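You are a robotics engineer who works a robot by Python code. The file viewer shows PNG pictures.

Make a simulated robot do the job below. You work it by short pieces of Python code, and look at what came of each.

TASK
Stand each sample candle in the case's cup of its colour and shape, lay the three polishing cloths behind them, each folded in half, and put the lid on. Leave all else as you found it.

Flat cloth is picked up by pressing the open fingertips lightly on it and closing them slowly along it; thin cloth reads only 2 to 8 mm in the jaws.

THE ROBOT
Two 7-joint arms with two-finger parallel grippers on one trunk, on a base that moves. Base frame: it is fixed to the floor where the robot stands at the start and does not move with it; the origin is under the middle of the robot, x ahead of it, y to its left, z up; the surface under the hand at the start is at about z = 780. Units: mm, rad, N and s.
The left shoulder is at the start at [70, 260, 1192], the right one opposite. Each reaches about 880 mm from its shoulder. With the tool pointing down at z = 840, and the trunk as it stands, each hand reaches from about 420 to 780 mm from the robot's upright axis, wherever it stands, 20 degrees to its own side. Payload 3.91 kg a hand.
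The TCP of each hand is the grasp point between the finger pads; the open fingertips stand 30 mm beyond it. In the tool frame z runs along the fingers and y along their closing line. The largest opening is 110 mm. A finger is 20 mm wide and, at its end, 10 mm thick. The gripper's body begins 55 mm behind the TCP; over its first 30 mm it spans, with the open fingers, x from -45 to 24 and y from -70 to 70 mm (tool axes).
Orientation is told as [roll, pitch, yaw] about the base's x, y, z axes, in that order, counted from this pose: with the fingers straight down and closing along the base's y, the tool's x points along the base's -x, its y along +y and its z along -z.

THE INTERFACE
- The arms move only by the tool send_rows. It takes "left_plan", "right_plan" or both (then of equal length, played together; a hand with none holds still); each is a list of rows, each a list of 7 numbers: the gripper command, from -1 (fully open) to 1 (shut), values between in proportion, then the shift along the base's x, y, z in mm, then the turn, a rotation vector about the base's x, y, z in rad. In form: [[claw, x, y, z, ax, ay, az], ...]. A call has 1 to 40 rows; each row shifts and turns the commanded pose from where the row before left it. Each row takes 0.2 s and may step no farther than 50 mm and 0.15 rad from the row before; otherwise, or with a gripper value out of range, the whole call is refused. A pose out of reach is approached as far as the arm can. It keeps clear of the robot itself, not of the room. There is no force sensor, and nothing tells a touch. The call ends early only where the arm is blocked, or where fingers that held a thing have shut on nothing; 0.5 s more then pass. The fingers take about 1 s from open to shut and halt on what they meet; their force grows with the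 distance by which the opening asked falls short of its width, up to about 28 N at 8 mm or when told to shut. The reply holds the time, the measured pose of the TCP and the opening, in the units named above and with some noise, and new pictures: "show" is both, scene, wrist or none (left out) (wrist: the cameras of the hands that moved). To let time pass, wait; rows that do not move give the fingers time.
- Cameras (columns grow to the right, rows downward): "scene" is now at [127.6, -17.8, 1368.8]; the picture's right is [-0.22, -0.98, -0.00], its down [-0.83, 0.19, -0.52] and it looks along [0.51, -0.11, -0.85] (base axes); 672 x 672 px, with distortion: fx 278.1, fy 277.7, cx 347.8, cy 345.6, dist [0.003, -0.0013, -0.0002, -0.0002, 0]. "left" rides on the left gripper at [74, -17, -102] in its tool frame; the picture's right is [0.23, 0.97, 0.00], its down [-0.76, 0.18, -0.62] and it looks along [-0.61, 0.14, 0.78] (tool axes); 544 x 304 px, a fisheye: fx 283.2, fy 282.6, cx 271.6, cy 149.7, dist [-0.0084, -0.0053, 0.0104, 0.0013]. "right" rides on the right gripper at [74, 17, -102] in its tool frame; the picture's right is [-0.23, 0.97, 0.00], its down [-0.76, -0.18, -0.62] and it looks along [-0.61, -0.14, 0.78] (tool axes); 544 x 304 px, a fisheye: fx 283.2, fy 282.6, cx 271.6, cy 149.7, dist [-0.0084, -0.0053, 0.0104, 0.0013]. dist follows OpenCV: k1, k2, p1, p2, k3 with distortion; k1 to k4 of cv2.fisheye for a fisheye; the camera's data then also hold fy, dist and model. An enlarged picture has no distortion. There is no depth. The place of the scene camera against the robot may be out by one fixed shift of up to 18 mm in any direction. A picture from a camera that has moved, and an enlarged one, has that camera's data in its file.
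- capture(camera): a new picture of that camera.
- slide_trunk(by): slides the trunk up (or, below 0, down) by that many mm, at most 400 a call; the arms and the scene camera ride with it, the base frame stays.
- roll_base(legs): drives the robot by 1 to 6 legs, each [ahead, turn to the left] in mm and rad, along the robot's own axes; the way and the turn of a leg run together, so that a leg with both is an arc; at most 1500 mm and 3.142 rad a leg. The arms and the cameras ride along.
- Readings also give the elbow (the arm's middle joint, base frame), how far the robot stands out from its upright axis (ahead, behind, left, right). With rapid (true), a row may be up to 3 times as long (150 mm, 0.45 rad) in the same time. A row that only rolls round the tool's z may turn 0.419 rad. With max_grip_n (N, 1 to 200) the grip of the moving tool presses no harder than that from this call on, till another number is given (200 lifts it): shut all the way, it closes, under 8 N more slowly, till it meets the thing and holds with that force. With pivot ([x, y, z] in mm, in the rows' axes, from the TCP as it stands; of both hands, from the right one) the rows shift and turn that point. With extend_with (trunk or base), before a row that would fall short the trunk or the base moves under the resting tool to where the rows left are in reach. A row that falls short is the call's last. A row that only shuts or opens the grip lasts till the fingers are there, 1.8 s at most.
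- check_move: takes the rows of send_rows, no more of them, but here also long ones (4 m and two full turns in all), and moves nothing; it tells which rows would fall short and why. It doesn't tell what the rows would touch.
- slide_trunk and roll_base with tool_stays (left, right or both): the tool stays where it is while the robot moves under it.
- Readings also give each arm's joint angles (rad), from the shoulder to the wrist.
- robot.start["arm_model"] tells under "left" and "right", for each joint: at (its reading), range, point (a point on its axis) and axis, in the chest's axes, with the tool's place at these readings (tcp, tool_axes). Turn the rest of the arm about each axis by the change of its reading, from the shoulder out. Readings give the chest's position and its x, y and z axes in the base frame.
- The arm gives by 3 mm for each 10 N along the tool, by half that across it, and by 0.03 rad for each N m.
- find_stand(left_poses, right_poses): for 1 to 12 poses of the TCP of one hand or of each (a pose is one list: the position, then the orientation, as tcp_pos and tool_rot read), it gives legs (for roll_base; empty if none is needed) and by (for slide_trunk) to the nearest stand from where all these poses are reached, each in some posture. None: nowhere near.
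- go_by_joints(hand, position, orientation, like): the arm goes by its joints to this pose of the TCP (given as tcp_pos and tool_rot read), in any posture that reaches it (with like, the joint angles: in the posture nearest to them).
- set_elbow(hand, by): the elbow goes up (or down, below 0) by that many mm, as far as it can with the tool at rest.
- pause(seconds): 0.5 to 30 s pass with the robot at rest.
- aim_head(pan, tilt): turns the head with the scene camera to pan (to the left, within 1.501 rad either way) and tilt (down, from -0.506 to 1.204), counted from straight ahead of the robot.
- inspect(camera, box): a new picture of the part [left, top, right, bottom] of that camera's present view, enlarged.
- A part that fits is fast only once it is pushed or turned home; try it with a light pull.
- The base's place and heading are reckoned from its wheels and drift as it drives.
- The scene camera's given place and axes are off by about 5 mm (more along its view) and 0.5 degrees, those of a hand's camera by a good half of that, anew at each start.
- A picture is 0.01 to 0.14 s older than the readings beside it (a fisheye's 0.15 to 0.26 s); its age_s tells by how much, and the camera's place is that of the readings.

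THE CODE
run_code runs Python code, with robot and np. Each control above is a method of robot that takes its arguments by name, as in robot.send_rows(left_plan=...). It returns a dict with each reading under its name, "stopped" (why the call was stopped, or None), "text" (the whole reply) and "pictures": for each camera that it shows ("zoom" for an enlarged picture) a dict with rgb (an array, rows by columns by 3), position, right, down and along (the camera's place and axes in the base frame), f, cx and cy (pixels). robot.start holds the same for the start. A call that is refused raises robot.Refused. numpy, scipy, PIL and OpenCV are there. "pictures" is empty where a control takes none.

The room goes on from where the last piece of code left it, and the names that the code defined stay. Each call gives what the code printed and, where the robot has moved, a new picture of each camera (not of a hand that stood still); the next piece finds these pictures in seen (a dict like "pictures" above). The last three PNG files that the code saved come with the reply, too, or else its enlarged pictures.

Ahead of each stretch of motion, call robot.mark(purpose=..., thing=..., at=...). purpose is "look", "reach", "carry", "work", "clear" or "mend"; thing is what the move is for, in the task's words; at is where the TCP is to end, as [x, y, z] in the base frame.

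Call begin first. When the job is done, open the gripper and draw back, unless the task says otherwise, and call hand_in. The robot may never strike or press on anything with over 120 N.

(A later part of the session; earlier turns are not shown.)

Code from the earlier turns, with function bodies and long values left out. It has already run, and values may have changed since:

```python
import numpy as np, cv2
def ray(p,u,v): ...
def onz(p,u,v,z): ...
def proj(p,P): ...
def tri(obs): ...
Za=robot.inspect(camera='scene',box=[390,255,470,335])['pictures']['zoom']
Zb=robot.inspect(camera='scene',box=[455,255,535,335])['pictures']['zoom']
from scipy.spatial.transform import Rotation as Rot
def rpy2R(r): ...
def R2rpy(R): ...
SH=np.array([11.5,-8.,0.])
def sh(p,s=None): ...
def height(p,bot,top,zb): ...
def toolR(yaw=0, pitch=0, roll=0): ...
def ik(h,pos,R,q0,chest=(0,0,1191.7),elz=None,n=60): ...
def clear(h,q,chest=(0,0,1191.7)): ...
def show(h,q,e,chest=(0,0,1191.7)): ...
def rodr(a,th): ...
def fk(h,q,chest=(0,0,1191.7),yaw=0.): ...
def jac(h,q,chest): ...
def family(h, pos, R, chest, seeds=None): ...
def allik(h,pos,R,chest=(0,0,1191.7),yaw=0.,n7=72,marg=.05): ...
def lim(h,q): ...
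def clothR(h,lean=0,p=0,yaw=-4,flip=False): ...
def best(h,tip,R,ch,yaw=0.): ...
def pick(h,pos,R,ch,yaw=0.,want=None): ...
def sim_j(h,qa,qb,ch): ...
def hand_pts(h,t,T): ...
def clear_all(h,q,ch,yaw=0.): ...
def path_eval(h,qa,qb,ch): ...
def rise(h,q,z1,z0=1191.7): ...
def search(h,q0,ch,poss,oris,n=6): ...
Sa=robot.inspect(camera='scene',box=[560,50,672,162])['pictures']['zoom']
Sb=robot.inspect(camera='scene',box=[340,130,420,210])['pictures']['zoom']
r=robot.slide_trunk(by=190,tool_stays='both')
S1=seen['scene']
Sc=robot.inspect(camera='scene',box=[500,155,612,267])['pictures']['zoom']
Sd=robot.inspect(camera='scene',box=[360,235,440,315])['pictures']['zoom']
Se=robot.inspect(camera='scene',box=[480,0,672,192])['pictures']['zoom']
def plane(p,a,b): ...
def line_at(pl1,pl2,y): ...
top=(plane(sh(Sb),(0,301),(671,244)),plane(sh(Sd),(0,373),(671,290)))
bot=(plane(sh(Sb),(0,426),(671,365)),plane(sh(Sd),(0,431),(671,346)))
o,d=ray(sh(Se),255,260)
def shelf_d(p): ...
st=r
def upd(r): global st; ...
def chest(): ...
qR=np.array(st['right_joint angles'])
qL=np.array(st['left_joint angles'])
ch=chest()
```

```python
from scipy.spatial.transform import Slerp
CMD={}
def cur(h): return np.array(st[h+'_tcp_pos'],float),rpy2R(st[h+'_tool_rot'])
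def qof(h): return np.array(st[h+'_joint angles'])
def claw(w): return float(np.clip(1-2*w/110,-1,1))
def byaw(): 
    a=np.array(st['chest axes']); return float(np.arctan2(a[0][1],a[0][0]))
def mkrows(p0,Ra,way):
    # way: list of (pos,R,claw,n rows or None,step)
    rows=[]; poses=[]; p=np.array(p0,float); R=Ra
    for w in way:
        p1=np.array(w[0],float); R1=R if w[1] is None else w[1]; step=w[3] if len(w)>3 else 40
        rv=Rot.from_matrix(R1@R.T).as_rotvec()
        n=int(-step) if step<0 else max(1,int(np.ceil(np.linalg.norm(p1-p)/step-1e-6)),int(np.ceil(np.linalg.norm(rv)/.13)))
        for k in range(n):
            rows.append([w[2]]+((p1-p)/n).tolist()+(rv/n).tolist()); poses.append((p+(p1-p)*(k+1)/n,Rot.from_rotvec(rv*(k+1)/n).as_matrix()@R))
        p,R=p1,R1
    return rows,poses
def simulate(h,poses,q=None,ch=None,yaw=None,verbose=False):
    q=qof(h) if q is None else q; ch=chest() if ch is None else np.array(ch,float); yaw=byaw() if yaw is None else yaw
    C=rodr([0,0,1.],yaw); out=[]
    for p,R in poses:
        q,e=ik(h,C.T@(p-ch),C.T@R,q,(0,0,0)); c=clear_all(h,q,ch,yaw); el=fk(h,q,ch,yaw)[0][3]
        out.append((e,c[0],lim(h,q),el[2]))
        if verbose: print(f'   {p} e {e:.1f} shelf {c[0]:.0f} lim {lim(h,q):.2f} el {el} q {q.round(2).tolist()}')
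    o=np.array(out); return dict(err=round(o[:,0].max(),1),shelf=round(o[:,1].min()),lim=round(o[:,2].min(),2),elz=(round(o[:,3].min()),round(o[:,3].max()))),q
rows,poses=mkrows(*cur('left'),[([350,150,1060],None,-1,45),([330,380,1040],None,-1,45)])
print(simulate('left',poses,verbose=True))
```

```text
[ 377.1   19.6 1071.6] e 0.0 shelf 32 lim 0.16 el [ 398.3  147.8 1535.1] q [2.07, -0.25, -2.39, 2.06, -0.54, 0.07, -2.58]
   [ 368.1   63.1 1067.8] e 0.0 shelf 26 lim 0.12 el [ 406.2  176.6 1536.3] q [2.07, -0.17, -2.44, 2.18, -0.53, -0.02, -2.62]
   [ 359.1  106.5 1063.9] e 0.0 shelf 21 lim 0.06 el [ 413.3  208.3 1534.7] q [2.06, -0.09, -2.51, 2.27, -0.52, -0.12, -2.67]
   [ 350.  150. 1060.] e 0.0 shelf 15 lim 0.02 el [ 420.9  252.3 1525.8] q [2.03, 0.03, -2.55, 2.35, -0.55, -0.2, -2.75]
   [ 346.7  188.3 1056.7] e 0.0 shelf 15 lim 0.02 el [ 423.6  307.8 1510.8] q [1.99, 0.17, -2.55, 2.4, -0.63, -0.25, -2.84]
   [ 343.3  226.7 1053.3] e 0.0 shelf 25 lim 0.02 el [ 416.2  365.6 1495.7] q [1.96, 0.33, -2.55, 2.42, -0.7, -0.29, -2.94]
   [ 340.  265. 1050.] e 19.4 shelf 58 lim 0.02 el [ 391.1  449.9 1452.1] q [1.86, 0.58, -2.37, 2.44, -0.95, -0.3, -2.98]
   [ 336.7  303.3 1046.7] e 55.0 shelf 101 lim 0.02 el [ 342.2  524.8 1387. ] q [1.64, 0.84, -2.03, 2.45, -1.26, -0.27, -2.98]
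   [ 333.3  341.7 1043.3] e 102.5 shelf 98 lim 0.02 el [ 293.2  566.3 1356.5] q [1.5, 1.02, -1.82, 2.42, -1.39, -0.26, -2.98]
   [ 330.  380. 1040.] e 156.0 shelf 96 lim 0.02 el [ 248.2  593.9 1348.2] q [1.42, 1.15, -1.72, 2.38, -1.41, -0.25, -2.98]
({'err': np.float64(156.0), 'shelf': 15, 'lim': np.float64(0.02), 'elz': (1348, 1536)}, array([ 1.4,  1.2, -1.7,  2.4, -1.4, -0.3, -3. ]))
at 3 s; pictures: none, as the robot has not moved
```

```python
sim_j('left',qL,np.array([0.09, 0.67, -0.93, 2.35, -0.05, -1.57, 1.14]),ch)
rng=np.random.default_rng(0); res=[]
for k in range(4000):
    q=np.array([rng.uniform(-.5,.6),rng.uniform(.1,1.4),rng.uniform(-1.5,.3),rng.uniform(1.6,2.35),rng.uniform(-1,1),rng.uniform(-1.7,-.6),rng.uniform(-2,1.5)])
    P,A,t,T=fk('left',q,ch)
    if not(150<t[0]<400 and 250<t[1]<520 and 900<t[2]<1100 and T[2,2]<-.75): continue
    e=path_eval('left',qL,q,ch); res.append((round(float(min(e[0],e[1],200-e[2]+20))),q.round(2).tolist(),t,np.degrees(R2rpy(T)),np.round(e)))
res.sort(key=lambda a:-a[0]); print(len(res))
for r_ in res[:12]: print(r_)
```

```text
0.00 tcp [ 385.4  -23.7 1075.6] el [ 389.4  120.5 1531.3] w [ 386.   -23.7 1265.6] z [-0.0, 0.0, -1.0] clr 40
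  0.12 tcp [ 315.5  -98.1 1061. ] el [ 428.9  161.6 1455.9] w [ 346.5  -32.4 1236.6] z [-0.16, -0.35, -0.92] clr 7
  0.25 tcp [ 279.5 -154.8 1084.7] el [ 445.4  204.8 1370.5] w [ 318.9  -32.3 1224.5] z [-0.21, -0.65, -0.74] clr 59
  0.38 tcp [ 287.4 -180.9 1117.5] el [ 436.6  249.7 1282.7] w [ 305.7  -20.6 1217.9] z [-0.1, -0.84, -0.53] clr 39
  0.50 tcp [ 328.4 -168.3 1131.1] el [ 402.5  295.7 1201.3] w [ 302.9    3.8 1207.5] z [0.13, -0.91, -0.4] clr 35
  0.62 tcp [ 377.3 -115.7 1111. ] el [ 346.6  342.1 1134.1] w [ 302.8   40.7 1188.9] z [0.39, -0.82, -0.41] clr 97
  0.75 tcp [ 406.5  -28.9 1061. ] el [ 274.7  388.2 1087.9] w [ 297.3   88.2 1163.4] z [0.57, -0.62, -0.54] clr 100
  0.88 tcp [397.9  81.1 999.9] el [ 194.9  433.  1066.8] w [ 281.3  142.8 1136.6] z [0.61, -0.32, -0.72] clr 134
  1.00 tcp [349.7 200.2 951.2] el [ 116.4  475.6 1071.7] w [ 254.6  200.4 1115.7] z [0.5, -0.0, -0.87] clr 186
74
(11, [0.17, 0.97, -0.92, 2.29, -0.69, -1.51, 0.95], array([346.4, 347.2, 931.3]), array([ 35.7,  -8.1, -51.4]), array([ 11.,  34., 102.,   0.]))
(11, [-0.07, 0.71, -0.34, 2.26, -0.85, -1.27, 0.79], array([395., 304., 949.]), array([ 28.3, -23.2, -49.3]), array([ 11.,  45., 185.,   0.]))
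(10, [0.06, 0.91, -0.63, 2.32, -0.7, -1.27, -1.55], array([384.8, 307.8, 959.8]), array([ -7.3,  36. , 171.7]), array([ 10.,  39., 143.,   0.]))
(10, [-0.21, 0.81, -0.38, 2.32, -0.76, -1.31, -1.79], array([335.2, 328.4, 929.1]), array([-13.3,  28.4, 165.5]), array([ 10.,  37., 179.,   0.]))
(9, [0.03, 1.02, -0.93, 2.27, -0.47, -1.69, 0.52], array([297.6, 403.3, 919.8]), array([ 37.7,  13.2, -55.5]), array([  9.,  21., 110.,  10.]))
(9, [-0.12, 0.98, -0.73, 2.29, -0.25, -1.54, -0.66], array([310.3, 378.5, 919.6]), array([  16.8,   28.1, -106.7]), array([  9.,  37., 149.,   0.]))
(9, [0.17, 1.25, -1.29, 2.34, -0.01, -1.26, 0.63], array([275.3, 388.6, 918.3]), array([ 25.1,  -8.2, -48.7]), array([ 9., 72., 90.,  5.]))
(9, [0.0, 0.96, -0.83, 2.34, -0.26, -1.2, -0.89], array([341.9, 277.1, 939.3]), array([  27.7,   18.8, -129.1]), array([  9.,  98., 153.,   0.]))
(9, [0.15, 1.23, -0.73, 2.28, -0.82, -1.06, -1.33], array([367.1, 416.8, 964.9]), array([-13.7,  28.7, 168.9]), array([ 9., 27., 88., 10.]))
(8, [0.02, 1.17, -1.19, 2.24, 0.78, -1.62, -1.97], array([268.7, 473.9, 921.9]), array([ -19.4,   28.6, -148.2]), array([  8.,  21., 135.,  10.]))
(8, [-0.12, 1.09, -0.61, 2.22, -0.3, -1.25, -1.04], array([361.5, 415.8, 932.6]), array([  11.4,   33.7, -133.2]), array([  8.,  15., 142.,   3.]))
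(8, [-0.4, 0.99, -0.17, 2.32, -0.62, -1.02, 1.49], array([338.9, 383. , 953.5]), array([  1.9, -33.3,  -0.7]), array([  8.,  53., 185.,   0.]))
at 3 s; pictures: none, as the robot has not moved
```

```python
def tcp_from_tip(tip,R): return np.array(tip,float)-R[:,2]*30
for cx,cz in ((-60,1381),(-60,1340),(-50,1381)):
  ch2=np.array([cx,0,cz])
  for pit in (22,28):
    Rc=toolR(-3.5,pit)
    Q=[q for q in allik('right',[400,-340,940],Rc,ch2,n7=60) if q[1]<1.6 and q[5]<-1.2]
    q0=min(Q,key=lambda q:abs(q[4]-.4))
    way=[]
    for a,b in [((516,-313),(581,30)),((575,-553),(519,-85)),((605,-420),(522,-27)),((591,-298),(569,-203))]:
        for t in [(*a,868),(*a,808),(*a,875),(*b,875),(*b,813),(*b,868)]: way.append((tcp_from_tip(t,Rc),None,0,45))
    rows,poses=mkrows([400,-340,940],Rc,way)
    print(cx,cz,pit,q0.round(2).tolist(),simulate('right',poses,q0,ch2,0.))
```

```text
-60 1381 22 [0.03, 0.02, 0.12, 2.02, 0.41, -1.67, -0.46] ({'err': np.float64(2.7), 'shelf': 36, 'lim': np.float64(0.02), 'elz': (1008, 1130)}, array([ 0.4, -0. , -0.2,  1.4,  0.2, -1.4,  0.1]))
-60 1381 28 [0.01, -0.12, 0.26, 2.05, 0.33, -1.55, -0.56] ({'err': np.float64(1.3), 'shelf': 46, 'lim': np.float64(0.02), 'elz': (1007, 1112)}, array([ 0.3, -0. , -0.2,  1.4,  0.3, -1.3,  0. ]))
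-60 1340 22 [0.06, 0.08, 0.09, 2.11, 0.36, -1.81, -0.36] ({'err': np.float64(0.0), 'shelf': 36, 'lim': np.float64(0.05), 'elz': (970, 1073)}, array([ 0.4, -0. , -0.3,  1.5,  0.3, -1.5, -0. ]))
-60 1340 28 [0.02, 0.02, 0.14, 2.14, 0.4, -1.69, -0.46] ({'err': np.float64(0.0), 'shelf': 46, 'lim': np.float64(0.05), 'elz': (966, 1060)}, array([ 0.4, -0. , -0.3,  1.5,  0.4, -1.4, -0.1]))
-50 1381 22 [0.0, 0.02, 0.13, 2.05, 0.4, -1.68, -0.46] ({'err': np.float64(1.7), 'shelf': 36, 'lim': np.float64(0.02), 'elz': (1006, 1118)}, array([ 0.4, -0. , -0.2,  1.4,  0.3, -1.4, -0. ]))
-50 1381 28 [-0.02, -0.09, 0.2, 2.07, 0.49, -1.55, -0.66] ({'err': np.float64(1.3), 'shelf': 46, 'lim': np.float64(0.02), 'elz': (1006, 1103)}, array([ 0.3, -0. , -0.2,  1.5,  0.3, -1.3, -0. ]))
at 3 s; pictures: none, as the robot has not moved
```

```python
for cx,cz in ((-50,1381),(-50,1340)):
  ch2=np.array([cx,0,cz]); Rc=toolR(-3.5,25)
  for q in allik('right',tcp_from_tip((581,30,812),Rc),Rc,ch2,n7=80):
      if q[1]<1.6 and q[0]<1.3: print('   ',show('right',q,0,ch2))
  Q=[q for q in allik('right',[400,-340,940],Rc,ch2,n7=120) if q[1]<1.6 and q[5]<-1.2]
  for want in (.4,.8,1.1):
    q0=min(Q,key=lambda q:abs(q[4]-want)); way=[]
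    for a,b in [((516,-313),(581,30)),((575,-553),(519,-85)),((605,-420),(522,-27)),((591,-298),(569,-203))]:
        for t in [(*a,868),(*a,808),(*a,875),(*b,875),(*b,813),(*b,868)]: way.append((tcp_from_tip(t,Rc),None,0,45))
    rows,poses=mkrows([400,-340,940],Rc,way)
    print(cx,cz,q0.round(2).tolist(),simulate('right',poses,q0,ch2,0.))
```

```text
1.06, 1.03] el [ 265.7 -157.4 1110.3] j5 [ 437.   -18.9 1031.1] clr 86
    err   0.0 q [0.7, -0.2, -0.91, 0.72, -0.14, -1.05, 1.1] el [ 270.  -160.2 1113.3] j5 [ 440.9  -21.4 1033.4] clr 82
    err   0.0 q [0.72, -0.19, -0.94, 0.71, -0.2, -1.04, 1.18] el [ 274.6 -162.5 1116.8] j5 [ 444.8  -23.5 1036. ] clr 78
    err   0.0 q [0.74, -0.19, -0.97, 0.7, -0.26, -1.03, 1.25] el [ 279.3 -164.1 1120.8] j5 [ 448.8  -25.  1038.8] clr 74
    err   0.0 q [0.76, -0.18, -1.01, 0.69, -0.31, -1.01, 1.33] el [ 284.  -165.2 1125.2] j5 [ 452.9  -26.1 1041.9] clr 69
    err   0.0 q [0.78, -0.18, -1.05, 0.68, -0.36, -0.99, 1.41] el [ 288.7 -165.6 1130. ] j5 [ 456.9  -26.5 1045.2] clr 64
    err   0.0 q [0.8, -0.18, -1.09, 0.66, -0.41, -0.97, 1.48] el [ 293.4 -165.4 1135.2] j5 [ 460.8  -26.4 1048.6] clr 58
    err   0.0 q [0.82, -0.18, -1.14, 0.64, -0.46, -0.94, 1.56] el [ 298.  -164.4 1140.8] j5 [ 464.5  -25.7 1052.2] clr 53
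    err   0.0 q [0.85, -0.18, -1.18, 0.63, -0.51, -0.91, 1.63] el [ 302.4 -162.8 1146.7] j5 [ 468.   -24.3 1056. ] clr 48
    err   0.0 q [0.87, -0.19, -1.24, 0.61, -0.55, -0.88, 1.71] el [ 306.6 -160.3 1152.8] j5 [ 471.3  -22.3 1059.8] clr 42
    err   0.0 q [0.89, -0.19, -1.29, 0.59, -0.59, -0.84, 1.78] el [ 310.4 -157.2 1159.1] j5 [ 474.1  -19.8 1063.6] clr 37
    err   0.0 q [0.92, -0.2, -1.36, 0.56, -0.63, -0.79, 1.86] el [ 313.7 -153.4 1165.4] j5 [ 476.5  -16.6 1067.4] clr 32
    err   0.0 q [0.94, -0.22, -1.42, 0.54, -0.66, -0.75, 1.94] el [ 316.5 -148.9 1171.6] j5 [ 478.3  -12.8 1071. ] clr 27
    err   0.0 q [0.97, -0.23, -1.5, 0.52, -0.69, -0.69, 2.01] el [ 318.8 -143.9 1177.6] j5 [ 479.6   -8.5 1074.4] clr 23
    err   0.0 q [0.99, -0.24, -1.57, 0.5, -0.71, -0.64, 2.09] el [ 320.4 -138.4 1183.2] j5 [ 480.2   -3.8 1077.6] clr 20
    err   0.0 q [1.01, -0.26, -1.66, 0.48, -0.73, -0.58, 2.16] el [ 321.3 -132.7 1188.3] j5 [ 480.2    1.2 1080.3] clr 17
    err   0.0 q [1.03, -0.28, -1.74, 0.47, -0.75, -0.52, 2.24] el [ 321.8 -127.  1192.9] j5 [ 479.6    6.3 1082.6] clr 16
    err   0.0 q [1.05, -0.29, -1.83, 0.45, -0.76, -0.45, 2.32] el [ 321.7 -121.4 1196.9] j5 [ 478.3   11.5 1084.3] clr 14
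    err   0.0 q [1.06, -0.31, -1.92, 0.45, -0.77, -0.39, 2.39] el [ 321.5 -116.4 1200.4] j5 [ 476.5   16.3 1085.6] clr 14
    err   0.0 q [1.08, -0.33, -2.01, 0.44, -0.77, -0.33, 2.47] el [ 321.1 -111.8 1203.4] j5 [ 474.3   21.  1086.2] clr 14
    err   0.0 q [1.09, -0.34, -2.1, 0.44, -0.77, -0.27, 2.54] el [ 320.7 -107.9 1206.1] j5 [ 471.7   25.1 1086.4] clr 15
-50 1381 [-0.01, -0.03, 0.17, 2.06, 0.42, -1.62, -0.53] ({'err': np.float64(1.2), 'shelf': 41, 'lim': np.float64(0.02), 'elz': (1005, 1110)}, array([ 0.3, -0. , -0.2,  1.4,  0.3, -1.3, -0. ]))
-50 1381 [-0.0, 0.07, 0.01, 2.05, 0.75, -1.63, -0.68] ({'err': np.float64(2.1), 'shelf': 41, 'lim': np.float64(0.02), 'elz': (1006, 1110)}, array([ 0.3, -0. , -0.2,  1.4,  0.3, -1.3, -0. ]))
-50 1381 [0.03, 0.18, -0.16, 2.03, 1.1, -1.66, -0.83] ({'err': np.float64(2.1), 'shelf': 41, 'lim': np.float64(0.02), 'elz': (1009, 1110)}, array([ 0.3, -0. , -0.2,  1.4,  0.3, -1.3, -0. ]))
    err   0.0 q [0.57, -0.33, -0.62, 0.86, 0.5, -1.14, 0.27] el [ 231.6 -120.3 1057.4] j5 [ 412.    21.9 1012.1] clr 104
    err   0.0 q [0.58, -0.31, -0.65, 0.88, 0.45, -1.16, 0.34] el [ 233.9 -127.3 1055.8] j5 [ 413.2   16.5 1011.2] clr 104
    err   0.0 q [0.58, -0.29, -0.68, 0.89, 0.39, -1.18, 0.42] el [ 236.4 -134.  1054.6] j5 [ 414.8   11.2 1010.8] clr 104
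    err   0.0 q [0.59, -0.27, -0.71, 0.9, 0.33, -1.19, 0.49] el [ 239.1 -140.3 1054. ] j5 [ 416.7    6.  1010.7] clr 104
    err   0.0 q [0.6, -0.25, -0.73, 0.91, 0.26, -1.2, 0.57] el [ 242.1 -146.2 1053.8] j5 [ 419.    1. 1011.] clr 104
    err   0.0 q [0.61, -0.23, -0.75, 0.92, 0.2, -1.21, 0.65] el [ 245.2 -151.8 1054.2] j5 [ 421.7   -3.9 1011.6] clr 104
    err   0.0 q [0.62, -0.22, -0.77, 0.92, 0.14, -1.22, 0.72] el [ 248.6 -156.9 1055. ] j5 [ 424.7   -8.4 1012.7] clr 104
    err   0.0 q [0.63, -0.2, -0.79, 0.92, 0.07, -1.22, 0.8] el [ 252.2 -161.6 1056.2] j5 [ 427.9  -12.7 1014. ] clr 103
    err   0.0 q [0.64, -0.19, -0.8, 0.93, 0.0, -1.22, 0.87] el [ 256.  -166.  1057.9] j5 [ 431.4  -16.7 1015.6] clr 103
    err   0.0 q [0.65, -0.18, -0.82, 0.92, -0.06, -1.22, 0.95] el [ 260.1 -169.8 1060.1] j5 [ 435.1  -20.3 1017.6] clr 100
    err   0.0 q [0.67, -0.17, -0.84, 0.92, -0.13, -1.22, 1.03] el [ 264.3 -173.3 1062.7] j5 [ 439.1  -23.5 1019.8] clr 97
    err   0.0 q [0.68, -0.16, -0.86, 0.92, -0.19, -1.21, 1.1] el [ 268.8 -176.4 1065.7] j5 [ 443.2  -26.3 1022.2] clr 93
    err   0.0 q [0.7, -0.15, -0.88, 0.91, -0.26, -1.2, 1.18] el [ 273.4 -179.  1069.2] j5 [ 447.4  -28.6 1024.9] clr 89
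    err   0.0 q [0.72, -0.14, -0.9, 0.9, -0.32, -1.19, 1.25] el [ 278.2 -181.1 1073.1] j5 [ 451.7  -30.5 1027.9] clr 85
    err   0.0 q [0.74, -0.14, -0.93, 0.89, -0.38, -1.18, 1.33] el [ 283.2 -182.9 1077.5] j5 [ 456.   -31.9 1031.1] clr 81
    err   0.0 q [0.76, -0.13, -0.95, 0.88, -0.44, -1.16, 1.41] el [ 288.3 -184.1 1082.4] j5 [ 460.4  -32.7 1034.4] clr 76
    err   0.0 q [0.78, -0.13, -0.98, 0.87, -0.5, -1.14, 1.48] el [ 293.5 -184.9 1087.7] j5 [ 464.7  -33.1 1038. ] clr 72
    err   0.0 q [0.8, -0.13, -1.02, 0.85, -0.55, -1.12, 1.56] el [ 298.8 -185.3 1093.4] j5 [ 468.9  -32.8 1041.8] clr 67
    err   0.0 q [0.83, -0.13, -1.06, 0.83, -0.6, -1.09, 1.63] el [ 304.1 -185.1 1099.6] j5 [ 472.9  -32.  1045.7] clr 61
    err   0.0 q [0.85, -0.13, -1.1, 0.82, -0.65, -1.06, 1.71] el [ 309.4 -184.4 1106.2] j5 [ 476.6  -30.5 1049.8] clr 56
    err   0.0 q [0.88, -0.13, -1.15, 0.8, -0.69, -1.02, 1.78] el [ 314.6 -183.2 1113.2] j5 [ 480.   -28.5 1054. ] clr 50
    err   0.0 q [0.91, -0.13, -1.2, 0.78, -0.73, -0.98, 1.86] el [ 319.6 -181.4 1120.5] j5 [ 483.1  -25.8 1058.2] clr 44
    err   0.0 q [0.94, -0.14, -1.26, 0.77, -0.77, -0.94, 1.94] el [ 324.3 -179.  1128. ] j5 [ 485.7  -22.5 1062.4] clr 39
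    err   0.0 q [0.97, -0.14, -1.32, 0.75, -0.8, -0.89, 2.01] el [ 328.8 -176.2 1135.8] j5 [ 487.7  -18.7 1066.6] clr 33
    err   0.0 q [1.0, -0.15, -1.39, 0.74, -0.83, -0.84, 2.09] el [ 332.9 -172.8 1143.6] j5 [ 489.1  -14.3 1070.6] clr 28
    err   0.0 q [1.02, -0.16, -1.47, 0.72, -0.85, -0.78, 2.16] el [ 336.6 -168.9 1151.5] j5 [ 489.9   -9.5 1074.3] clr 23
    err   0.0 q [1.05, -0.17, -1.55, 0.71, -0.87, -0.72, 2.24] el [ 339.9 -164.6 1159.2] j5 [ 489.9   -4.4 1077.7] clr 18
    err   0.0 q [1.08, -0.18, -1.63, 0.71, -0.88, -0.66, 2.32] el [ 342.7 -160.  1166.9] j5 [ 489.3    1.  1080.7] clr 14
    err   0.0 q [1.11, -0.2, -1.72, 0.7, -0.89, -0.59, 2.39] el [ 345.1 -155.2 1174.3] j5 [ 488.     6.4 1083.2] clr 11
    err   0.0 q [1.14, -0.21, -1.81, 0.7, -0.89, -0.53, 2.47] el [ 347.  -150.2 1181.5] j5 [ 486.1   11.7 1085.1] clr 9
    err   0.0 q [1.17, -0.23, -1.9, 0.71, -0.89, -0.46, 2.54] el [ 348.6 -145.1 1188.4] j5 [ 483.6   16.7 1086.4] clr 8
    err   0.0 q [1.19, -0.25, -1.99, 0.71, -0.88, -0.4, 2.62] el [ 349.8 -139.9 1195.2] j5 [ 480.7   21.4 1087.2] clr 7
    err   0.0 q [1.22, -0.26, -2.08, 0.72, -0.86, -0.33, 2.7] el [ 350.7 -134.7 1201.8] j5 [ 477.5   25.5 1087.5] clr 7
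    err   0.0 q [1.24, -0.28, -2.17, 0.73, -0.84, -0.27, 2.77] el [ 351.2 -129.4 1208.1] j5 [ 474.1   29.1 1087.4] clr 8
    err   0.0 q [1.26, -0.3, -2.26, 0.74, -0.82, -0.22, 2.85] el [ 351.5 -124.  1214.4] j5 [ 470.6   32.1 1086.8] clr 9
    err   0.0 q [1.29, -0.32, -2.35, 0.76, -0.79, -0.16, 2.92] el [ 351.4 -118.5 1220.4] j5 [ 467.    34.4 1086. ] clr 10
-50 1340 [0.01, 0.1, 0.05, 2.15, 0.48, -1.76, -0.43] ({'err': np.float64(0.0), 'shelf': 41, 'lim': np.float64(0.05), 'elz': (967, 1060)}, array([ 0.4, -0. , -0.3,  1.5,  0.5, -1.5, -0.1]))
-50 1340 [0.02, 0.2, -0.08, 2.15, 0.69, -1.77, -0.48] ({'err': np.float64(0.6), 'shelf': 41, 'lim': np.float64(0.02), 'elz': (970, 1067)}, array([ 0.4, -0. , -0.3,  1.5,  0.6, -1.5, -0.3]))
-50 1340 [0.09, 0.41, -0.38, 2.14, 1.15, -1.8, -0.58] ({'err': np.float64(1.7), 'shelf': 41, 'lim': np.float64(0.02), 'elz': (983, 1068)}, array([ 0.4, -0. , -0.3,  1.5,  0.6, -1.5, -0.3]))
at 3 s; pictures: none, as the robot has not moved
```

```python
Rc=toolR(-3.5,25); ch=chest()
Q=[q for q in allik('right',[445,-345,935],Rc,ch,n7=120) if q[1]<1.6 and q[5]<-1.2]
qRf=min(Q,key=lambda q:abs(q[4]-.6)); print(qRf.round(2).tolist(),path_eval('right',qR,qRf,ch))
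for yw in (0,.15,.25):
    q=qRf
    for a in np.linspace(0,yw,6):
        C=rodr([0,0,1.],a); q,e=ik('right',C.T@(np.array([445,-345,935])-ch),C.T@Rc,q,(0,0,0))
    way=[]
    for a,b in [((516,-313),(581,30)),((575,-553),(519,-85)),((605,-420),(522,-27)),((591,-298),(569,-203))]:
        for t in [(*a,868),(*a,808),(*a,875),(*b,875),(*b,813),(*b,868)]: way.append((tcp_from_tip(t,Rc),None,0,45))
    rows,poses=mkrows([445,-345,935],Rc,way)
    print(yw,q.round(2).tolist(),simulate('right',poses,q,ch,yw))
    for qb in ([-0.07, 0.71, -0.34, 2.26, -0.85, -1.27, 0.79],[0.09, 0.67, -0.93, 2.35, -0.05, -1.57, 1.14],[0.0, 0.96, -0.83, 2.34, -0.26, -1.2, -0.89]):
        qb=np.array(qb); print('    left',np.min([clear_all('left',qL+(qb-qL)*s,ch,yw) for s in np.linspace(0,1,25)],0),fk('left',qb,ch,yw)[2])
```

```text
[-0.02, 0.0, 0.11, 2.05, 0.64, -1.61, -0.68] (np.float64(37.34337444610213), np.float64(46.283953995476054), np.float64(113.94390562433591), np.float64(2.867588497071438))
0 [-0.02, 0.0, 0.11, 2.05, 0.64, -1.61, -0.68] ({'err': np.float64(0.2), 'shelf': 41, 'lim': np.float64(0.02), 'elz': (1004, 1079)}, array([ 0.2, -0. , -0.3,  1.6,  0.6, -1.4, -0.3]))
    left [ 8.3 44.6] [396.7 304.4 948.6]
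    left [ 7.3 80.7] [349.7 200.2 951.2]
    left [ 5.4 96.3] [341.9 277.2 937.9]
0.15 [-0.08, -0.04, 0.32, 2.14, 0.7, -1.63, -0.81] ({'err': np.float64(0.0), 'shelf': 41, 'lim': np.float64(0.06), 'elz': (1002, 1059)}, array([ 0.1,  0. , -0.2,  1.7,  0.8, -1.4, -0.5]))
    left [20.5 70.6] [346.7 360.2 948.6]
    left [ 34.9 110.3] [315.8 250.2 951.2]
    left [37.4 96.3] [296.6 325.2 937.9]
0.25 [-0.1, -0.08, 0.48, 2.18, 0.77, -1.65, -0.94] ({'err': np.float64(0.3), 'shelf': 41, 'lim': np.float64(0.02), 'elz': (1002, 1058)}, array([ 0.1,  0. , -0.1,  1.8,  0.9, -1.4, -0.6]))
    left [28.  92.4] [309.  393.  948.6]
    left [ 34.5 137. ] [289.2 280.5 951.2]
    left [42.5 96.3] [262.6 353.1 937.9]
at 3 s; pictures: none, as the robot has not moved
```

```python
qRf=min(Q,key=lambda q:abs(q[4]-.8)); print(qRf.round(2).tolist(),path_eval('right',qR,qRf,ch))
robot.mark(purpose='reach',thing='red square candle',at=[445,-345,935])
r=upd(robot.go_by_joints(hand='right',position=[445,-345,935],orientation=R2rpy(Rc).tolist(),like=qRf.tolist())); print(r['text'])
```

```text
[-0.01, 0.03, 0.06, 2.05, 0.75, -1.62, -0.73] (np.float64(37.34337444610213), np.float64(46.296839489200806), np.float64(118.64122603644249), np.float64(2.5337243265474854))
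clock: 7.8
left_tcp_pos: [386.3, -23.7, 1076.9]
left_tool_rot: [0.002, 0.0, 0.0]
left_width: 110.0
left_joint angles: [2.075, -0.318, -2.346, 1.943, -0.557, 0.168, -2.566]
left_elbow: [389.0, 121.0, 1533.0]
right_tcp_pos: [445.0, -345.2, 934.7]
right_tool_rot: [0.005, -0.438, -0.065]
right_width: 110.0
right_joint angles: [-0.012, 0.012, 0.091, 2.051, 0.703, -1.611, -0.721]
right_elbow: [96.0, -267.0, 1003.0]
trunk travel left (down, up): [-892.0, 48.0]
robot x, y, heading: [0.7, 2.9, -0.004]
stands out: [470.0, 280.0, 330.0, 420.0]
chest position: [-0.0, -0.5, 1381.2]
chest axes: [[1.0, 0.0, 0.0], [0.0, 1.0, 0.0004], [0.0, -0.0004, 1.0]]
head pan, tilt: [-0.222, 1.023]
at 8 s; pictures: scene, right
```

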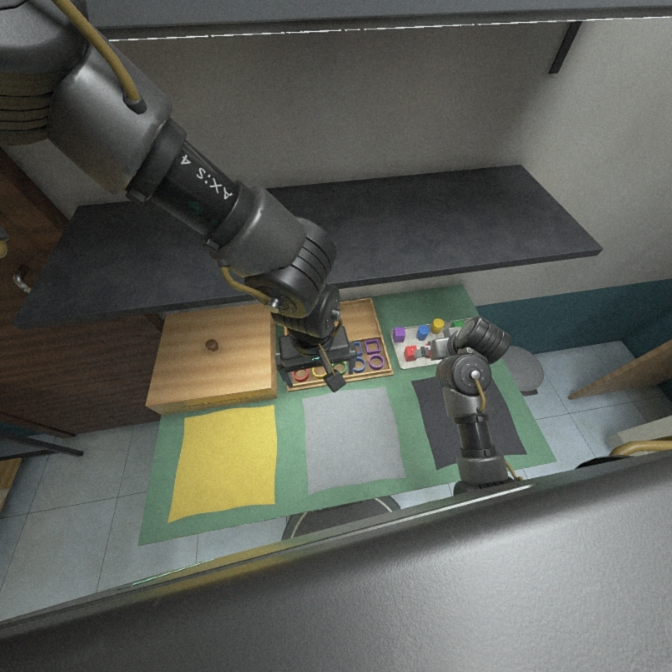

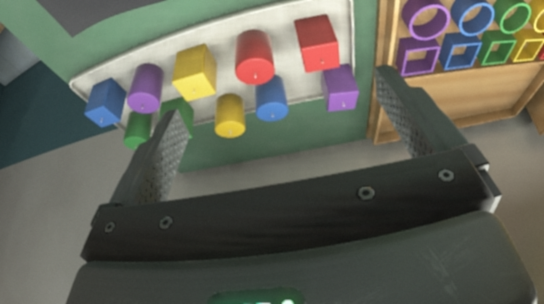

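```python
robot.mark(purpose='reach',thing='red square candle',at=[445,-345,935])
r=upd(robot.roll_base(legs=[[0,0.15]],tool_stays='right')); print(r['text'])
ch=chest(); yw=byaw(); qL=qof('left'); res=[]
def path_eval(h,qa,qb,ch,yaw=0.):
    ss=np.linspace(0,1,21); C=np.array([clear_all(h,qa+(qb-qa)*s,ch,yaw) for s in ss]); Tt=np.array([fk(h,qa+(qb-qa)*s,ch,yaw)[2] for s in ss])
    d=Tt[-1]-Tt[0]; u=np.clip((Tt-Tt[0])@d/(d@d),0,1); dev=np.linalg.norm(Tt-Tt[0]-u[:,None]*d,axis=1).max()
    return C[:,0].min(),C[:,1].min(),dev,min(Tt[0,2],Tt[-1,2])-Tt[:,2].min()
for pos in ([330,300,920],[320,330,920],[350,280,910],[300,300,910]):
  for lean in (0,10,20):
    for p_ in (0,15,30):
      Rl=clothR('left',lean,p_)
      for q in allik('left',pos,Rl,ch,yw,n7=60):
        if q[1]<1.6 and q[0]<1.2 and q[5]<-.8:
            e=path_eval('left',qL,q,ch,yw); res.append((round(float(min(e[0],e[1],200-e[2]+20,lim('left',q)*200))),pos,lean,p_,q.round(2).tolist(),np.round(e)))
res.sort(key=lambda a:-a[0])
for r_ in res[:12]: print(r_)
```

```text
clock: 10.3
left_tcp_pos: [385.0, 35.5, 1076.6]
left_tool_rot: [0.0, 0.0, 0.152]
left_width: 110.0
left_joint angles: [2.072, -0.316, -2.342, 1.944, -0.56, 0.164, -2.566]
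left_elbow: [367.0, 179.0, 1532.0]
right_tcp_pos: [445.9, -343.9, 934.8]
right_tool_rot: [0.003, -0.436, -0.061]
right_width: 110.0
right_joint angles: [-0.086, -0.024, 0.3, 2.138, 0.756, -1.632, -0.834]
right_elbow: [106.0, -247.0, 1002.0]
trunk travel left (down, up): [-891.0, 49.0]
robot x, y, heading: [-0.1, 0.6, 0.158]
stands out: [460.0, 280.0, 330.0, 480.0]
chest position: [0.2, -0.2, 1381.2]
chest axes: [[0.9884, 0.1518, -0.0001], [-0.1518, 0.9884, 0.0002], [0.0002, -0.0002, 1.0]]
head pan, tilt: [-0.222, 1.023]
(28, [350, 280, 910], 20, 0, [0.71, 0.72, -1.28, 2.11, -1.33, -0.99, 0.86], array([28., 72., 49.,  0.]))
(24, [300, 300, 910], 20, 0, [0.87, 0.84, -1.66, 2.24, -1.04, -1.03, 0.86], array([24., 72., 44.,  0.]))
(14, [350, 280, 910], 20, 0, [1.09, 0.71, -1.85, 2.12, -0.99, -0.93, 0.97], array([14., 50., 42.,  0.]))
(13, [330, 300, 920], 20, 0, [0.62, 0.78, -1.16, 2.19, -1.4, -0.99, 0.86], array([33., 82., 52.,  0.]))
(12, [320, 330, 920], 20, 0, [1.1, 0.9, -1.91, 2.21, -0.81, -0.92, 0.76], array([12., 64., 45.,  0.]))
(-44, [330, 300, 920], 10, 0, [0.21, 0.54, -0.98, 2.12, 1.36, -1.92, -2.08], array([-10.,  25., 264.,   0.]))
(-60, [350, 280, 910], 10, 0, [0.2, 0.44, -0.92, 2.04, 1.28, -1.9, -2.08], array([-17.,  20., 280.,   0.]))
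(-74, [320, 330, 920], 10, 0, [0.03, 0.48, -0.66, 2.14, 1.18, -1.9, -2.19], array([-10.,  25., 294.,   0.]))
(-89, [350, 280, 910], 10, 0, [0.04, 0.32, -0.62, 2.07, 0.88, -1.85, -1.98], array([-18.,  25., 309.,   0.]))
(-92, [300, 300, 910], 10, 0, [-0.13, 0.34, -0.5, 2.19, 0.79, -1.82, -1.98], array([-10.,  67., 312.,   0.]))
(-93, [350, 280, 910], 20, 0, [0.06, 0.37, -0.79, 2.1, 1.37, -1.67, -2.29], array([-10.,  37., 313.,   0.]))
(-96, [330, 300, 920], 10, 0, [-0.04, 0.32, -0.49, 2.15, 0.78, -1.87, -1.98], array([-10.,  33., 316.,   0.]))
at 10 s; pictures: scene, left
```

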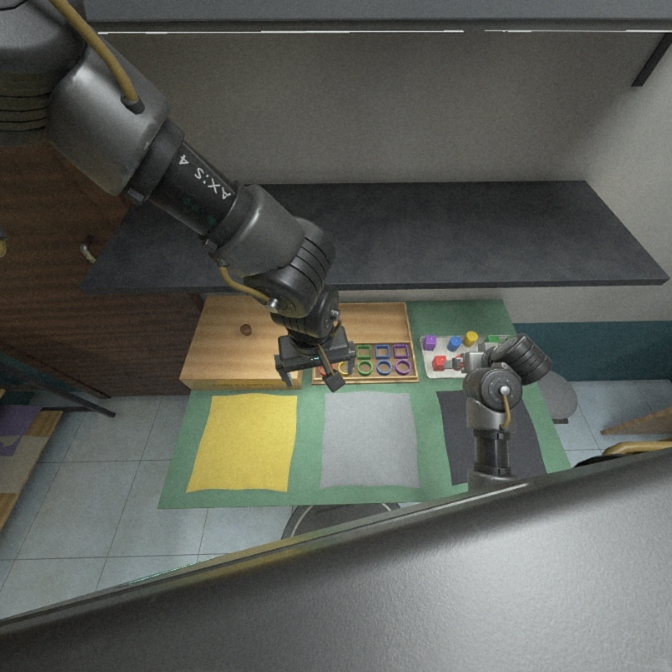

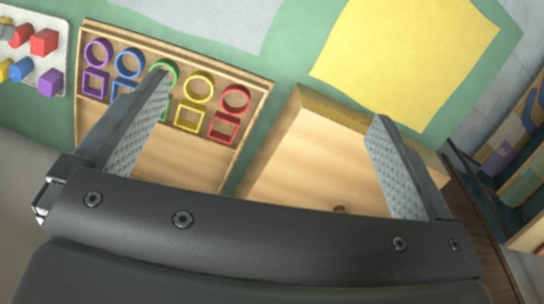

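```python
rng=np.random.default_rng(1); res=[]; Rt=clothR('left',0,0)
for k in range(6000):
    q=np.array([rng.uniform(-.3,.5),rng.uniform(.4,1.2),rng.uniform(-1.4,-.3),rng.uniform(1.9,2.35),rng.uniform(-.8,.8),rng.uniform(-1.75,-1.1),rng.uniform(-1.4,.6)])
    P,A,t,T=fk('left',q,ch,yw); ang=np.linalg.norm(Rot.from_matrix(T@Rt.T).as_rotvec())
    if not(200<t[0]<380 and 240<t[1]<420 and 890<t[2]<1000 and ang<.65): continue
    e=path_eval('left',qL,q,ch,yw); res.append((round(float(min(e[0],e[1],200-e[2]+10))),q.round(2).tolist(),t,np.degrees(R2rpy(T)),np.round(e),round(ang,2)))
res.sort(key=lambda a:-min(a[0],34)+a[5]*5); print(len(res))
for r_ in res[:6]:
    q=np.array(r_[1]); _,_,t,T=fk('left',q,ch,yw)
    rows,poses=mkrows(t,T,[([325,26,860],Rt,0),([325,26,810],Rt,0)])
    s,qq=simulate('left',poses,q); print(r_,s,qq)
```

```text
105
(39, [0.11, 0.82, -1.23, 2.33, 0.28, -1.68, -0.67], array([225.7, 301.2, 903.1]), array([ 15.1,  12.8, -87.3]), array([ 39.,  70., 153.,   0.]), np.float64(0.35)) {'err': np.float64(0.0), 'shelf': 149, 'lim': np.float64(0.15), 'elz': (1008, 1077)} [ 0.1 -0.1 -1.   1.5  0.4 -1.6 -1.3]
(39, [0.07, 0.97, -1.22, 2.28, 0.49, -1.56, -1.09], array([223.9, 380.3, 895.5]), array([ 11.3,  21.1, -99.7]), array([ 39.,  67., 146.,   0.]), np.float64(0.44)) {'err': np.float64(0.0), 'shelf': 149, 'lim': np.float64(0.14), 'elz': (1010, 1116)} [ 0.1 -0.1 -1.   1.5  0.6 -1.6 -1.4]
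(38, [0.01, 1.05, -1.01, 2.26, -0.13, -1.14, -0.32], array([251.5, 355. , 891.4]), array([ 25.8,   3.8, -90.1]), array([ 38.,  48., 132.,   0.]), np.float64(0.46)) {'err': np.float64(0.0), 'shelf': 75, 'lim': np.float64(0.02), 'elz': (1133, 1172)} [ 0.9 -0.1 -1.8  1.4 -1.2 -0.6  1.2]
(37, [0.17, 0.68, -1.12, 2.28, 0.17, -1.68, -0.95], array([295.8, 264.8, 920.9]), array([  18.7,   15.7, -102.1]), array([ 40.,  86., 173.,   0.]), np.float64(0.46)) {'err': np.float64(0.0), 'shelf': 149, 'lim': np.float64(0.17), 'elz': (1008, 1053)} [ 0.1 -0.1 -0.9  1.5  0.3 -1.6 -1.2]
(39, [0.03, 0.79, -0.88, 2.29, -0.58, -1.47, -0.33], array([261.8, 295.4, 900.7]), array([  22.5,   14.4, -102.3]), array([ 39.,  62., 147.,   0.]), np.float64(0.5)) {'err': np.float64(0.0), 'shelf': 149, 'lim': np.float64(0.2), 'elz': (1002, 1059)} [ 0.1 -0.1 -0.8  1.5 -0.2 -1.6 -0.8]
(39, [0.14, 0.93, -1.15, 2.31, 0.1, -1.58, -0.76], array([259.4, 353.3, 915. ]), array([ 18. ,  21.3, -98.5]), array([ 39.,  82., 135.,   0.]), np.float64(0.5)) {'err': np.float64(0.0), 'shelf': 149, 'lim': np.float64(0.16), 'elz': (1008, 1103)} [ 0.1 -0.1 -0.9  1.5  0.4 -1.6 -1.2]
at 10 s; pictures: none, as the robot has not moved
```

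```python
qb=np.array([0.14,0.9,-1.17,2.3,0.15,-1.6,-0.78]); _,_,t,T=fk('left',qb,ch,yw); print(t,path_eval('left',qL,qb,ch,yw))
robot.mark(purpose='clear',thing='case',at=t.round().tolist())
r=upd(robot.go_by_joints(hand='left',position=t.tolist(),orientation=R2rpy(T).tolist(),like=qb.tolist())); print(r['text'])
```

```text
[256.9 341.5 909. ] (np.float64(39.1610925948155), np.float64(75.76957535706367), np.float64(139.67775407280854), np.float64(0.0))
clock: 14.6
left_tcp_pos: [257.1, 341.8, 908.7]
left_tool_rot: [0.304, 0.345, -1.693]
left_width: 110.0
left_joint angles: [0.124, 0.895, -1.147, 2.299, 0.134, -1.599, -0.777]
left_elbow: [32.0, 549.0, 1126.0]
right_tcp_pos: [446.0, -343.6, 934.9]
right_tool_rot: [0.003, -0.436, -0.061]
right_width: 110.0
right_joint angles: [-0.084, -0.024, 0.302, 2.138, 0.756, -1.632, -0.836]
right_elbow: [106.0, -247.0, 1002.0]
trunk travel left (down, up): [-891.0, 49.0]
robot x, y, heading: [-0.1, 0.6, 0.158]
stands out: [420.0, 280.0, 610.0, 480.0]
chest position: [0.2, 0.1, 1381.2]
chest axes: [[0.9884, 0.1518, -0.0002], [-0.1518, 0.9884, -0.0001], [0.0002, 0.0001, 1.0]]
head pan, tilt: [-0.222, 1.023]
at 15 s; pictures: scene, left
```

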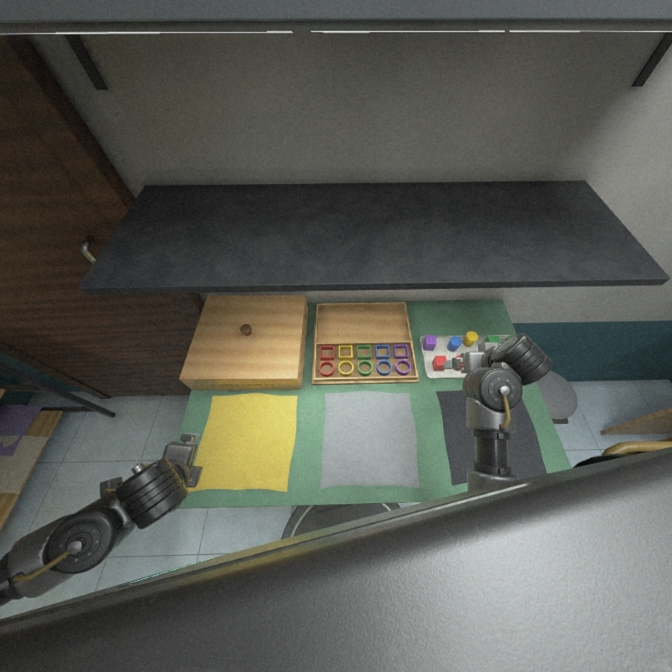

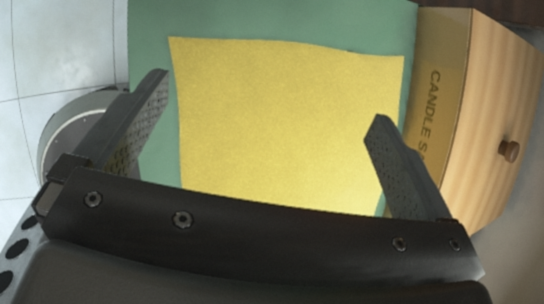

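```python
def zoom(cam,box): return robot.inspect(camera=cam,box=[int(round(b)) for b in box])['pictures']['zoom']
Zf=zoom('scene',[306,285,424,403])
Ra=zoom('right',[222,0,372,150])
Rb=zoom('right',[385,0,544,100])
print(Ra['position'],Ra['f'],Ra['cx'],Ra['cy'],Rb['f'],Rb['cx'],Rb['cy'])
```

```text
[ 337.6 -319.9  996.5] 878.4 176.2 543.0 428.0 -183.8 512.4
at 15 s; pictures: 030_zoom.png, 031_zoom.png, 032_zoom.png
```

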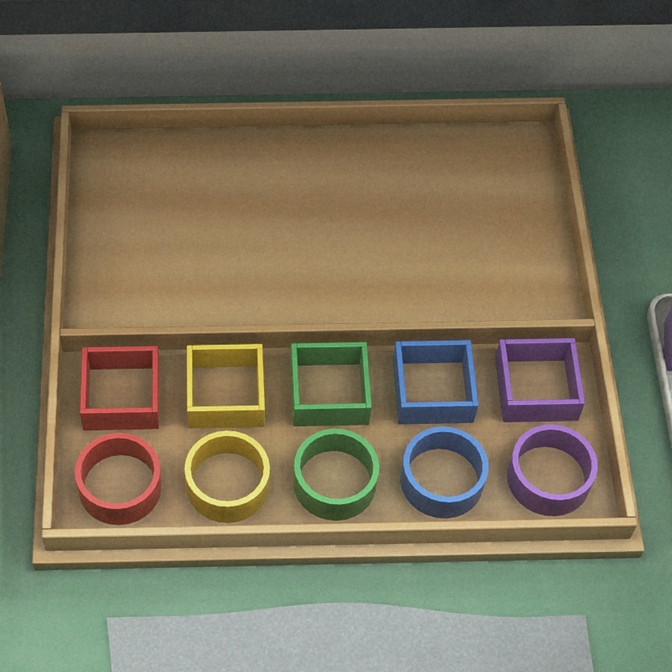

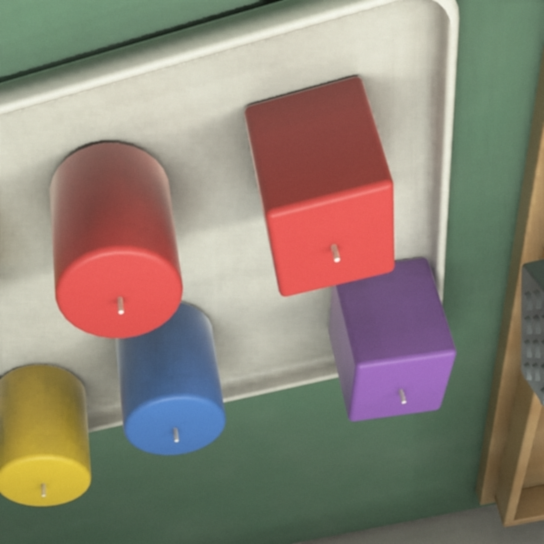

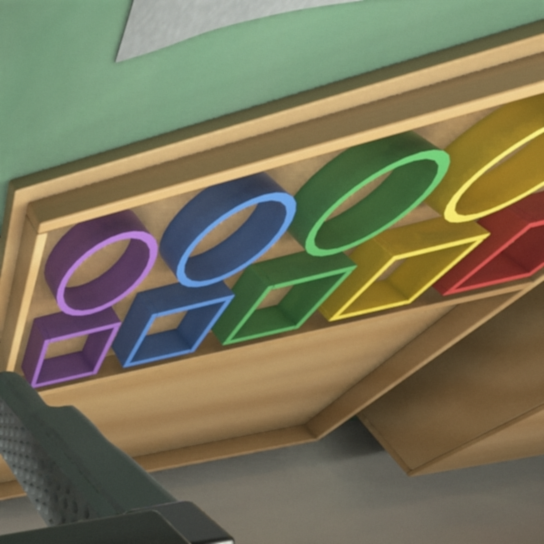

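```python
print(height(Ra,(246,105),(267,211),783),height(Ra,(359,75),(393,180),783))
for zt in (822,825,828):
    Q=np.array([onz(Ra,*u,zt) for u in [(267,211),(393,180),(395,272),(281,297)]]); print(zt,Q.mean(0),np.linalg.norm(Q-np.roll(Q,1,0),axis=1))
WS=dict(psq=(Za,185,294),bcy=(Za,431,278),ycy=(Za,578,215),rsq=(Za,317,471),rcy=(Za,510,444),gsq=(Zb,248,227),gcy=(Zb,425,205),ysq=(Zb,157,416),pcy=(Zb,344,390),bsq=(Zb,529,363))
WR=dict(rsq=(334,246),psq=(402,391),rcy=(120,298),bcy=(175,429),ycy=(43,485))
for k,(p,u,v) in WS.items():
    print(k,onz(sh(p),u,v,824),(onz(Ra,*WR[k],824),tri([(sh(p),u,v),(Ra,*WR[k])])) if k in WR else '')
SH2=Rot.from_rotvec([0,0,yw]).apply(SH); zf=sh(Zf,SH2)
sq={'r':[(82,347),(158,346),(158,413),(80,415)],'y':[(187,345),(263,344),(265,411),(187,413)],'g':[(291,343),(368,342),(372,409),(293,411)],'b':[(395,341),(472,340),(478,406),(400,408)],'p':[(498,339),(576,338),(585,404),(506,406)]}
for k,c in sq.items():
    Q=np.array([onz(zf,*u,808) for u in c]); print(k,Q.mean(0),np.linalg.norm(Q-np.roll(Q,1,0),axis=1))
for k,c in {'p':[(45,338),(122,323),(97,374),(32,388)],'b':[(153,313),(235,294),(189,349),(123,369)],'g':[(264,286),(356,265),(296,328),(221,346)]}.items():
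    Q=np.array([onz(Rb,*u,808) for u in c]); print('R',k,Q.mean(0),np.linalg.norm(Q-np.roll(Q,1,0),axis=1))
print([onz(zf,*u,808) for u in [(42,529),(637,517),(565,98),(61,106),(61,331),(594,321)]])
print([onz(zf,*u,808) for u in [(117,471),(227,469),(336,466),(444,464),(553,462)]])
```

```text
(array([ 501.7, -323.4,  783. ]), array([ 501.7, -323.5,  823.6])) (array([ 503.1, -292.6,  783. ]), array([ 503. , -292. ,  823.7]))
822 [ 520.3 -308.3  822. ] [32.6 31.9 33.1 32.5]
825 [ 517.2 -308.5  825. ] [32.  31.3 32.5 31.9]
828 [ 514.  -308.7  828. ] [31.5 30.8 31.9 31.4]
psq [ 592.  -299.4  824. ] (array([ 593.7, -293.4,  824. ]), (array([ 584.9, -295. ,  831.1]), [1.1, 1.1]))
bcy [ 581.4 -376.7  824. ] (array([ 584.6, -370.6,  824. ]), (array([ 571.9, -368.8,  834.1]), [1.3, 1.3]))
ycy [ 596.3 -433.   824. ] (array([ 600. , -426.1,  824. ]), (array([ 585. , -421.5,  835.6]), [2.2, 2.2]))
rsq [ 517.1 -314.   824. ] (array([ 519.4, -308.5,  824. ]), (array([ 510.7, -309.2,  832.6]), [0.3, 0.3]))
rcy [ 514.1 -373.8  824. ] (array([ 517.2, -368. ,  824. ]), (array([ 504.4, -364.8,  837.1]), [0.7, 0.7]))
gsq [ 576.3 -497.2  824. ] 
gcy [ 572.6 -556.8  824. ] 
ysq [ 511.3 -434.4  824. ] 
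pcy [ 508.3 -494.1  824. ] 
bsq [ 505.6 -554.3  824. ] 
r [579.6  30.8 808. ] [43.1 42.2 42.5 42.2]
y [576.9 -27.2 808. ] [43.1 42.2 42.5 42.3]
g [574.2 -85.1 808. ] [43.2 42.9 42.6 42.9]
b [ 571.7 -143.   808. ] [42.6 42.9 42.  42.4]
p [ 569.  -200.8  808. ] [42.7 43.5 42.1 43.1]
R p [ 568.2 -199.7  808. ] [43.1 42.1 40.8 40.4]
R b [ 569.3 -144.4  808. ] [43.7 40.8 38.2 36.3]
R g [571.8 -87.9 808. ] [42.9 42.7 40.8 39.9]
[array([492.9,  73.6, 808. ]), array([ 478.4, -235.8,  808. ]), array([ 760.8, -248.1,  808. ]), array([775.8,  60.7, 808. ]), array([613.4,  62.5, 808. ]), array([ 599.4, -235.8,  808. ])]
[array([523.9,  33.8, 808. ]), array([521. , -24.4, 808. ]), array([518.8, -82.3, 808. ]), array([ 516. , -139.6,  808. ]), array([ 513.2, -197.6,  808. ])]
at 15 s; pictures: none, as the robot has not moved
```

```python
def go(h,way,show='none',check=True,**kw):
    rows,poses=mkrows(*cur(h),way)
    if check:
        s,_=simulate(h,poses)
        if s['shelf']<8 or s['err']>6: print('NOT SENT',s); raise RuntimeError('plan')
    r=robot.send_rows(**{h+'_plan':rows},show=show,**kw); upd(r)
    p,R=cur(h); e=p-poses[-1][0]; er=np.degrees(Rot.from_matrix(R@poses[-1][1].T).as_rotvec())
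    print(f"{h} n={len(rows)} stopped={r['stopped']} tip={p+R[:,2]*30} err={e} rot={er} w={r[h+'_width']} el={r[h+'_elbow']} q={np.round(qof(h),2).tolist()} shelf={clear_all(h,qof(h),chest(),byaw())[0]:.0f} cz={chest()[2]}")
    return r
def TP(tip,R): return tcp_from_tip(tip,R)
Rc=toolR(-2.8,25)
robot.mark(purpose='reach',thing='red square candle',at=TP([522,-308.5,809],Rc).round().tolist())
r=go('right',[(TP([512,-308.5,845],Rc),Rc,claw(48),25)])
def zoomat(cam,P,half,pic=None):
    pic=pic or robot.capture(camera=cam)['pictures'][cam]; u,v=proj(pic,P)[0]; H,W=pic['rgb'].shape[:2]
    l=min(max(0,u-half),W-2*half); t=min(max(0,v-half),H-2*half)
    return zoom(cam,[l,t,l+2*half,t+2*half])
Rh=zoomat('right',[530,-308.5,822],80)
```

```text
right n=4 stopped=None tip=[ 511.7 -308.2  845.2] err=[-0.2  0.3  0.2] rot=[ 0.1  0.1 -0.1] w=48.0 el=[135.0, -187.0, 1008.0] q=[0.02, -0.18, 0.45, 1.87, 0.26, -1.38, -0.56] shelf=82 cz=1381.5
at 17 s; pictures: scene, right, 035_zoom.png
```

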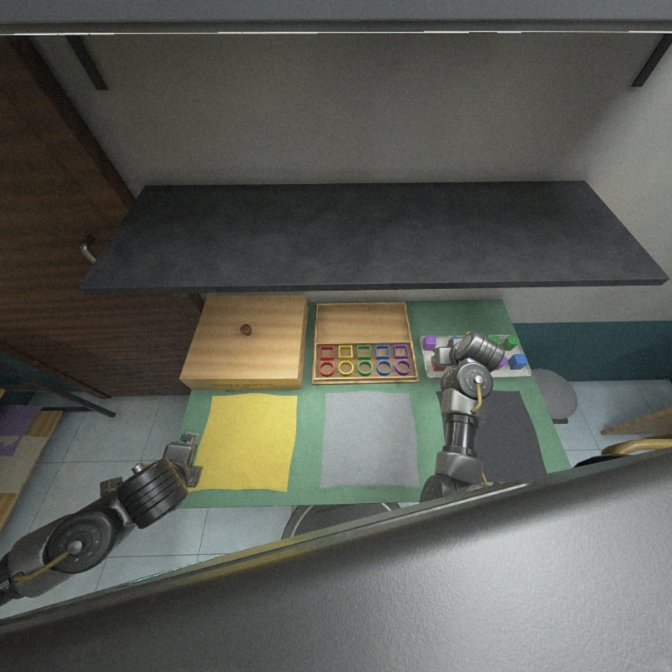

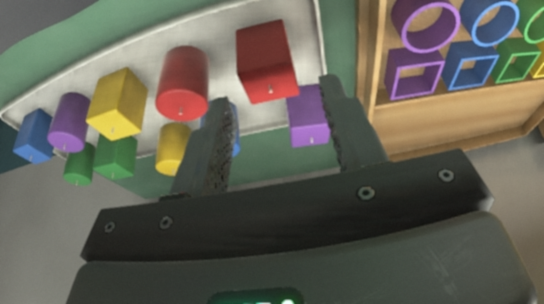

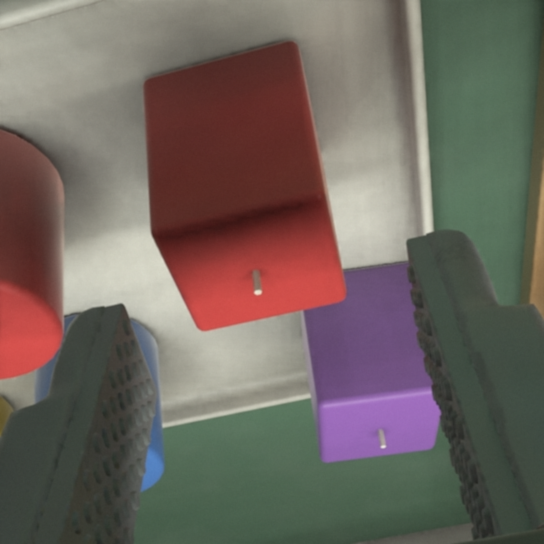

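```python
p,R=cur('right')
def tool(P,pose=None):
    p,R=pose or cur('right'); return R.T@(np.array(P)-p)
print(tri([(Ra,334,246),(Rh,256,271)]),tri([(Ra,402,391),(Rh,381,430)]))
print('tips',tri([(Ra,337,260),(Rh,258,292)]),tri([(Ra,404,402),(Rh,383,446)]))
print(tri([(Ra,246,105),(Rh,144,81)]),tri([(Ra,359,75),(Rh,297,41)]))
for zt in (824,826): print(onz(Rh,256,271,zt),onz(Ra,334,246,zt),onz(Rh,381,430,zt),onz(Ra,402,391,zt))
for uv in [(124,304),(407,239)]:
    o,d=ray(Rh,*uv); o=tool(o); d=R.T@d; print(o+d*(30-o[2])/d[2],o+d*(10-o[0])/d[0])
print(tool(Rh['position']))
```

```text
(array([ 518.9, -308.5,  824.4]), [0.0, 0.0]) (array([ 593.1, -293.6,  824.2]), [0.2, 0.2])
tips (array([ 518.8, -308.6,  829.5]), [0.0, 0.0]) (array([ 592.3, -293.9,  829.3]), [0.1, 0.1])
(array([ 501.5, -323.5,  784. ]), [0.4, 0.4]) (array([ 506.1, -292.2,  779.6]), [0.4, 0.4])
[ 519.3 -308.6  824. ] [ 519.4 -308.5  824. ] [ 593.1 -293.8  824. ] [ 593.7 -293.4  824. ]
[ 516.9 -308.2  826. ] [ 517.3 -308.6  826. ] [ 589.4 -293.6  826. ] [ 590.8 -293.7  826. ]
[ 11.6 -20.9  30. ] [ 10.  -21.9  33.3]
[12.3 27.6 30. ] [10. 28. 35.]
[  73.3   17.4 -102.3]
at 17 s; pictures: none, as the robot has not moved
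```

```python
CB={'right':np.array([0,-3.3,0.]),'left':np.zeros(3)}
def cc(p,h='right',R=None):
    q=dict(p); R=cur(h)[1] if R is None else R; q['position']=np.array(p['position'])+R@CB[h]; return q
ZG=810.5; DX=3.
c=np.array([519,-311.8])
r=go('right',[(TP([c[0]+DX,c[1],ZG],Rc),Rc,claw(48),20),(TP([c[0]+DX,c[1],ZG],Rc),Rc,1)],max_grip_n=15)
G1=cc(zoomat('right',[519,-308.5,810],75)); G1pose=cur('right')
if 27<r['right_width']<36:
    robot.mark(purpose='carry',thing='red square candle',at=TP([582,28.6,816],Rc).round().tolist())
    r=go('right',[(TP([522,-311,835],Rc),Rc,1,25),(TP([524,-290,858],Rc),Rc,1,35),(TP([578,0,858],Rc),Rc,1,45),(TP([582,28.6,845],Rc),Rc,1,20)])
    H1=cc(zoomat('right',[579,32,818],75)); H1pose=cur('right')
```

```text
right n=3 stopped=None tip=[ 521.5 -311.9  809.8] err=[-0.6 -0.1 -0.8] rot=[ 0.1 -0.2 -0.1] w=32.4 el=[141.0, -188.0, 1008.0] q=[0.04, -0.18, 0.52, 1.74, 0.08, -1.26, -0.44] shelf=112 cz=1381.4
right n=12 stopped=None tip=[582.7  27.8 845.9] err=[ 0.8 -0.7  0.9] rot=[-0.2  0.1  0.2] w=32.4 el=[268.0, -169.0, 1046.0] q=[0.41, -0.08, -0.77, 1.28, 0.64, -1.35, 0.33] shelf=70 cz=1381.4
at 22 s; pictures: scene, right, 039_zoom.png, 042_zoom.png
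```

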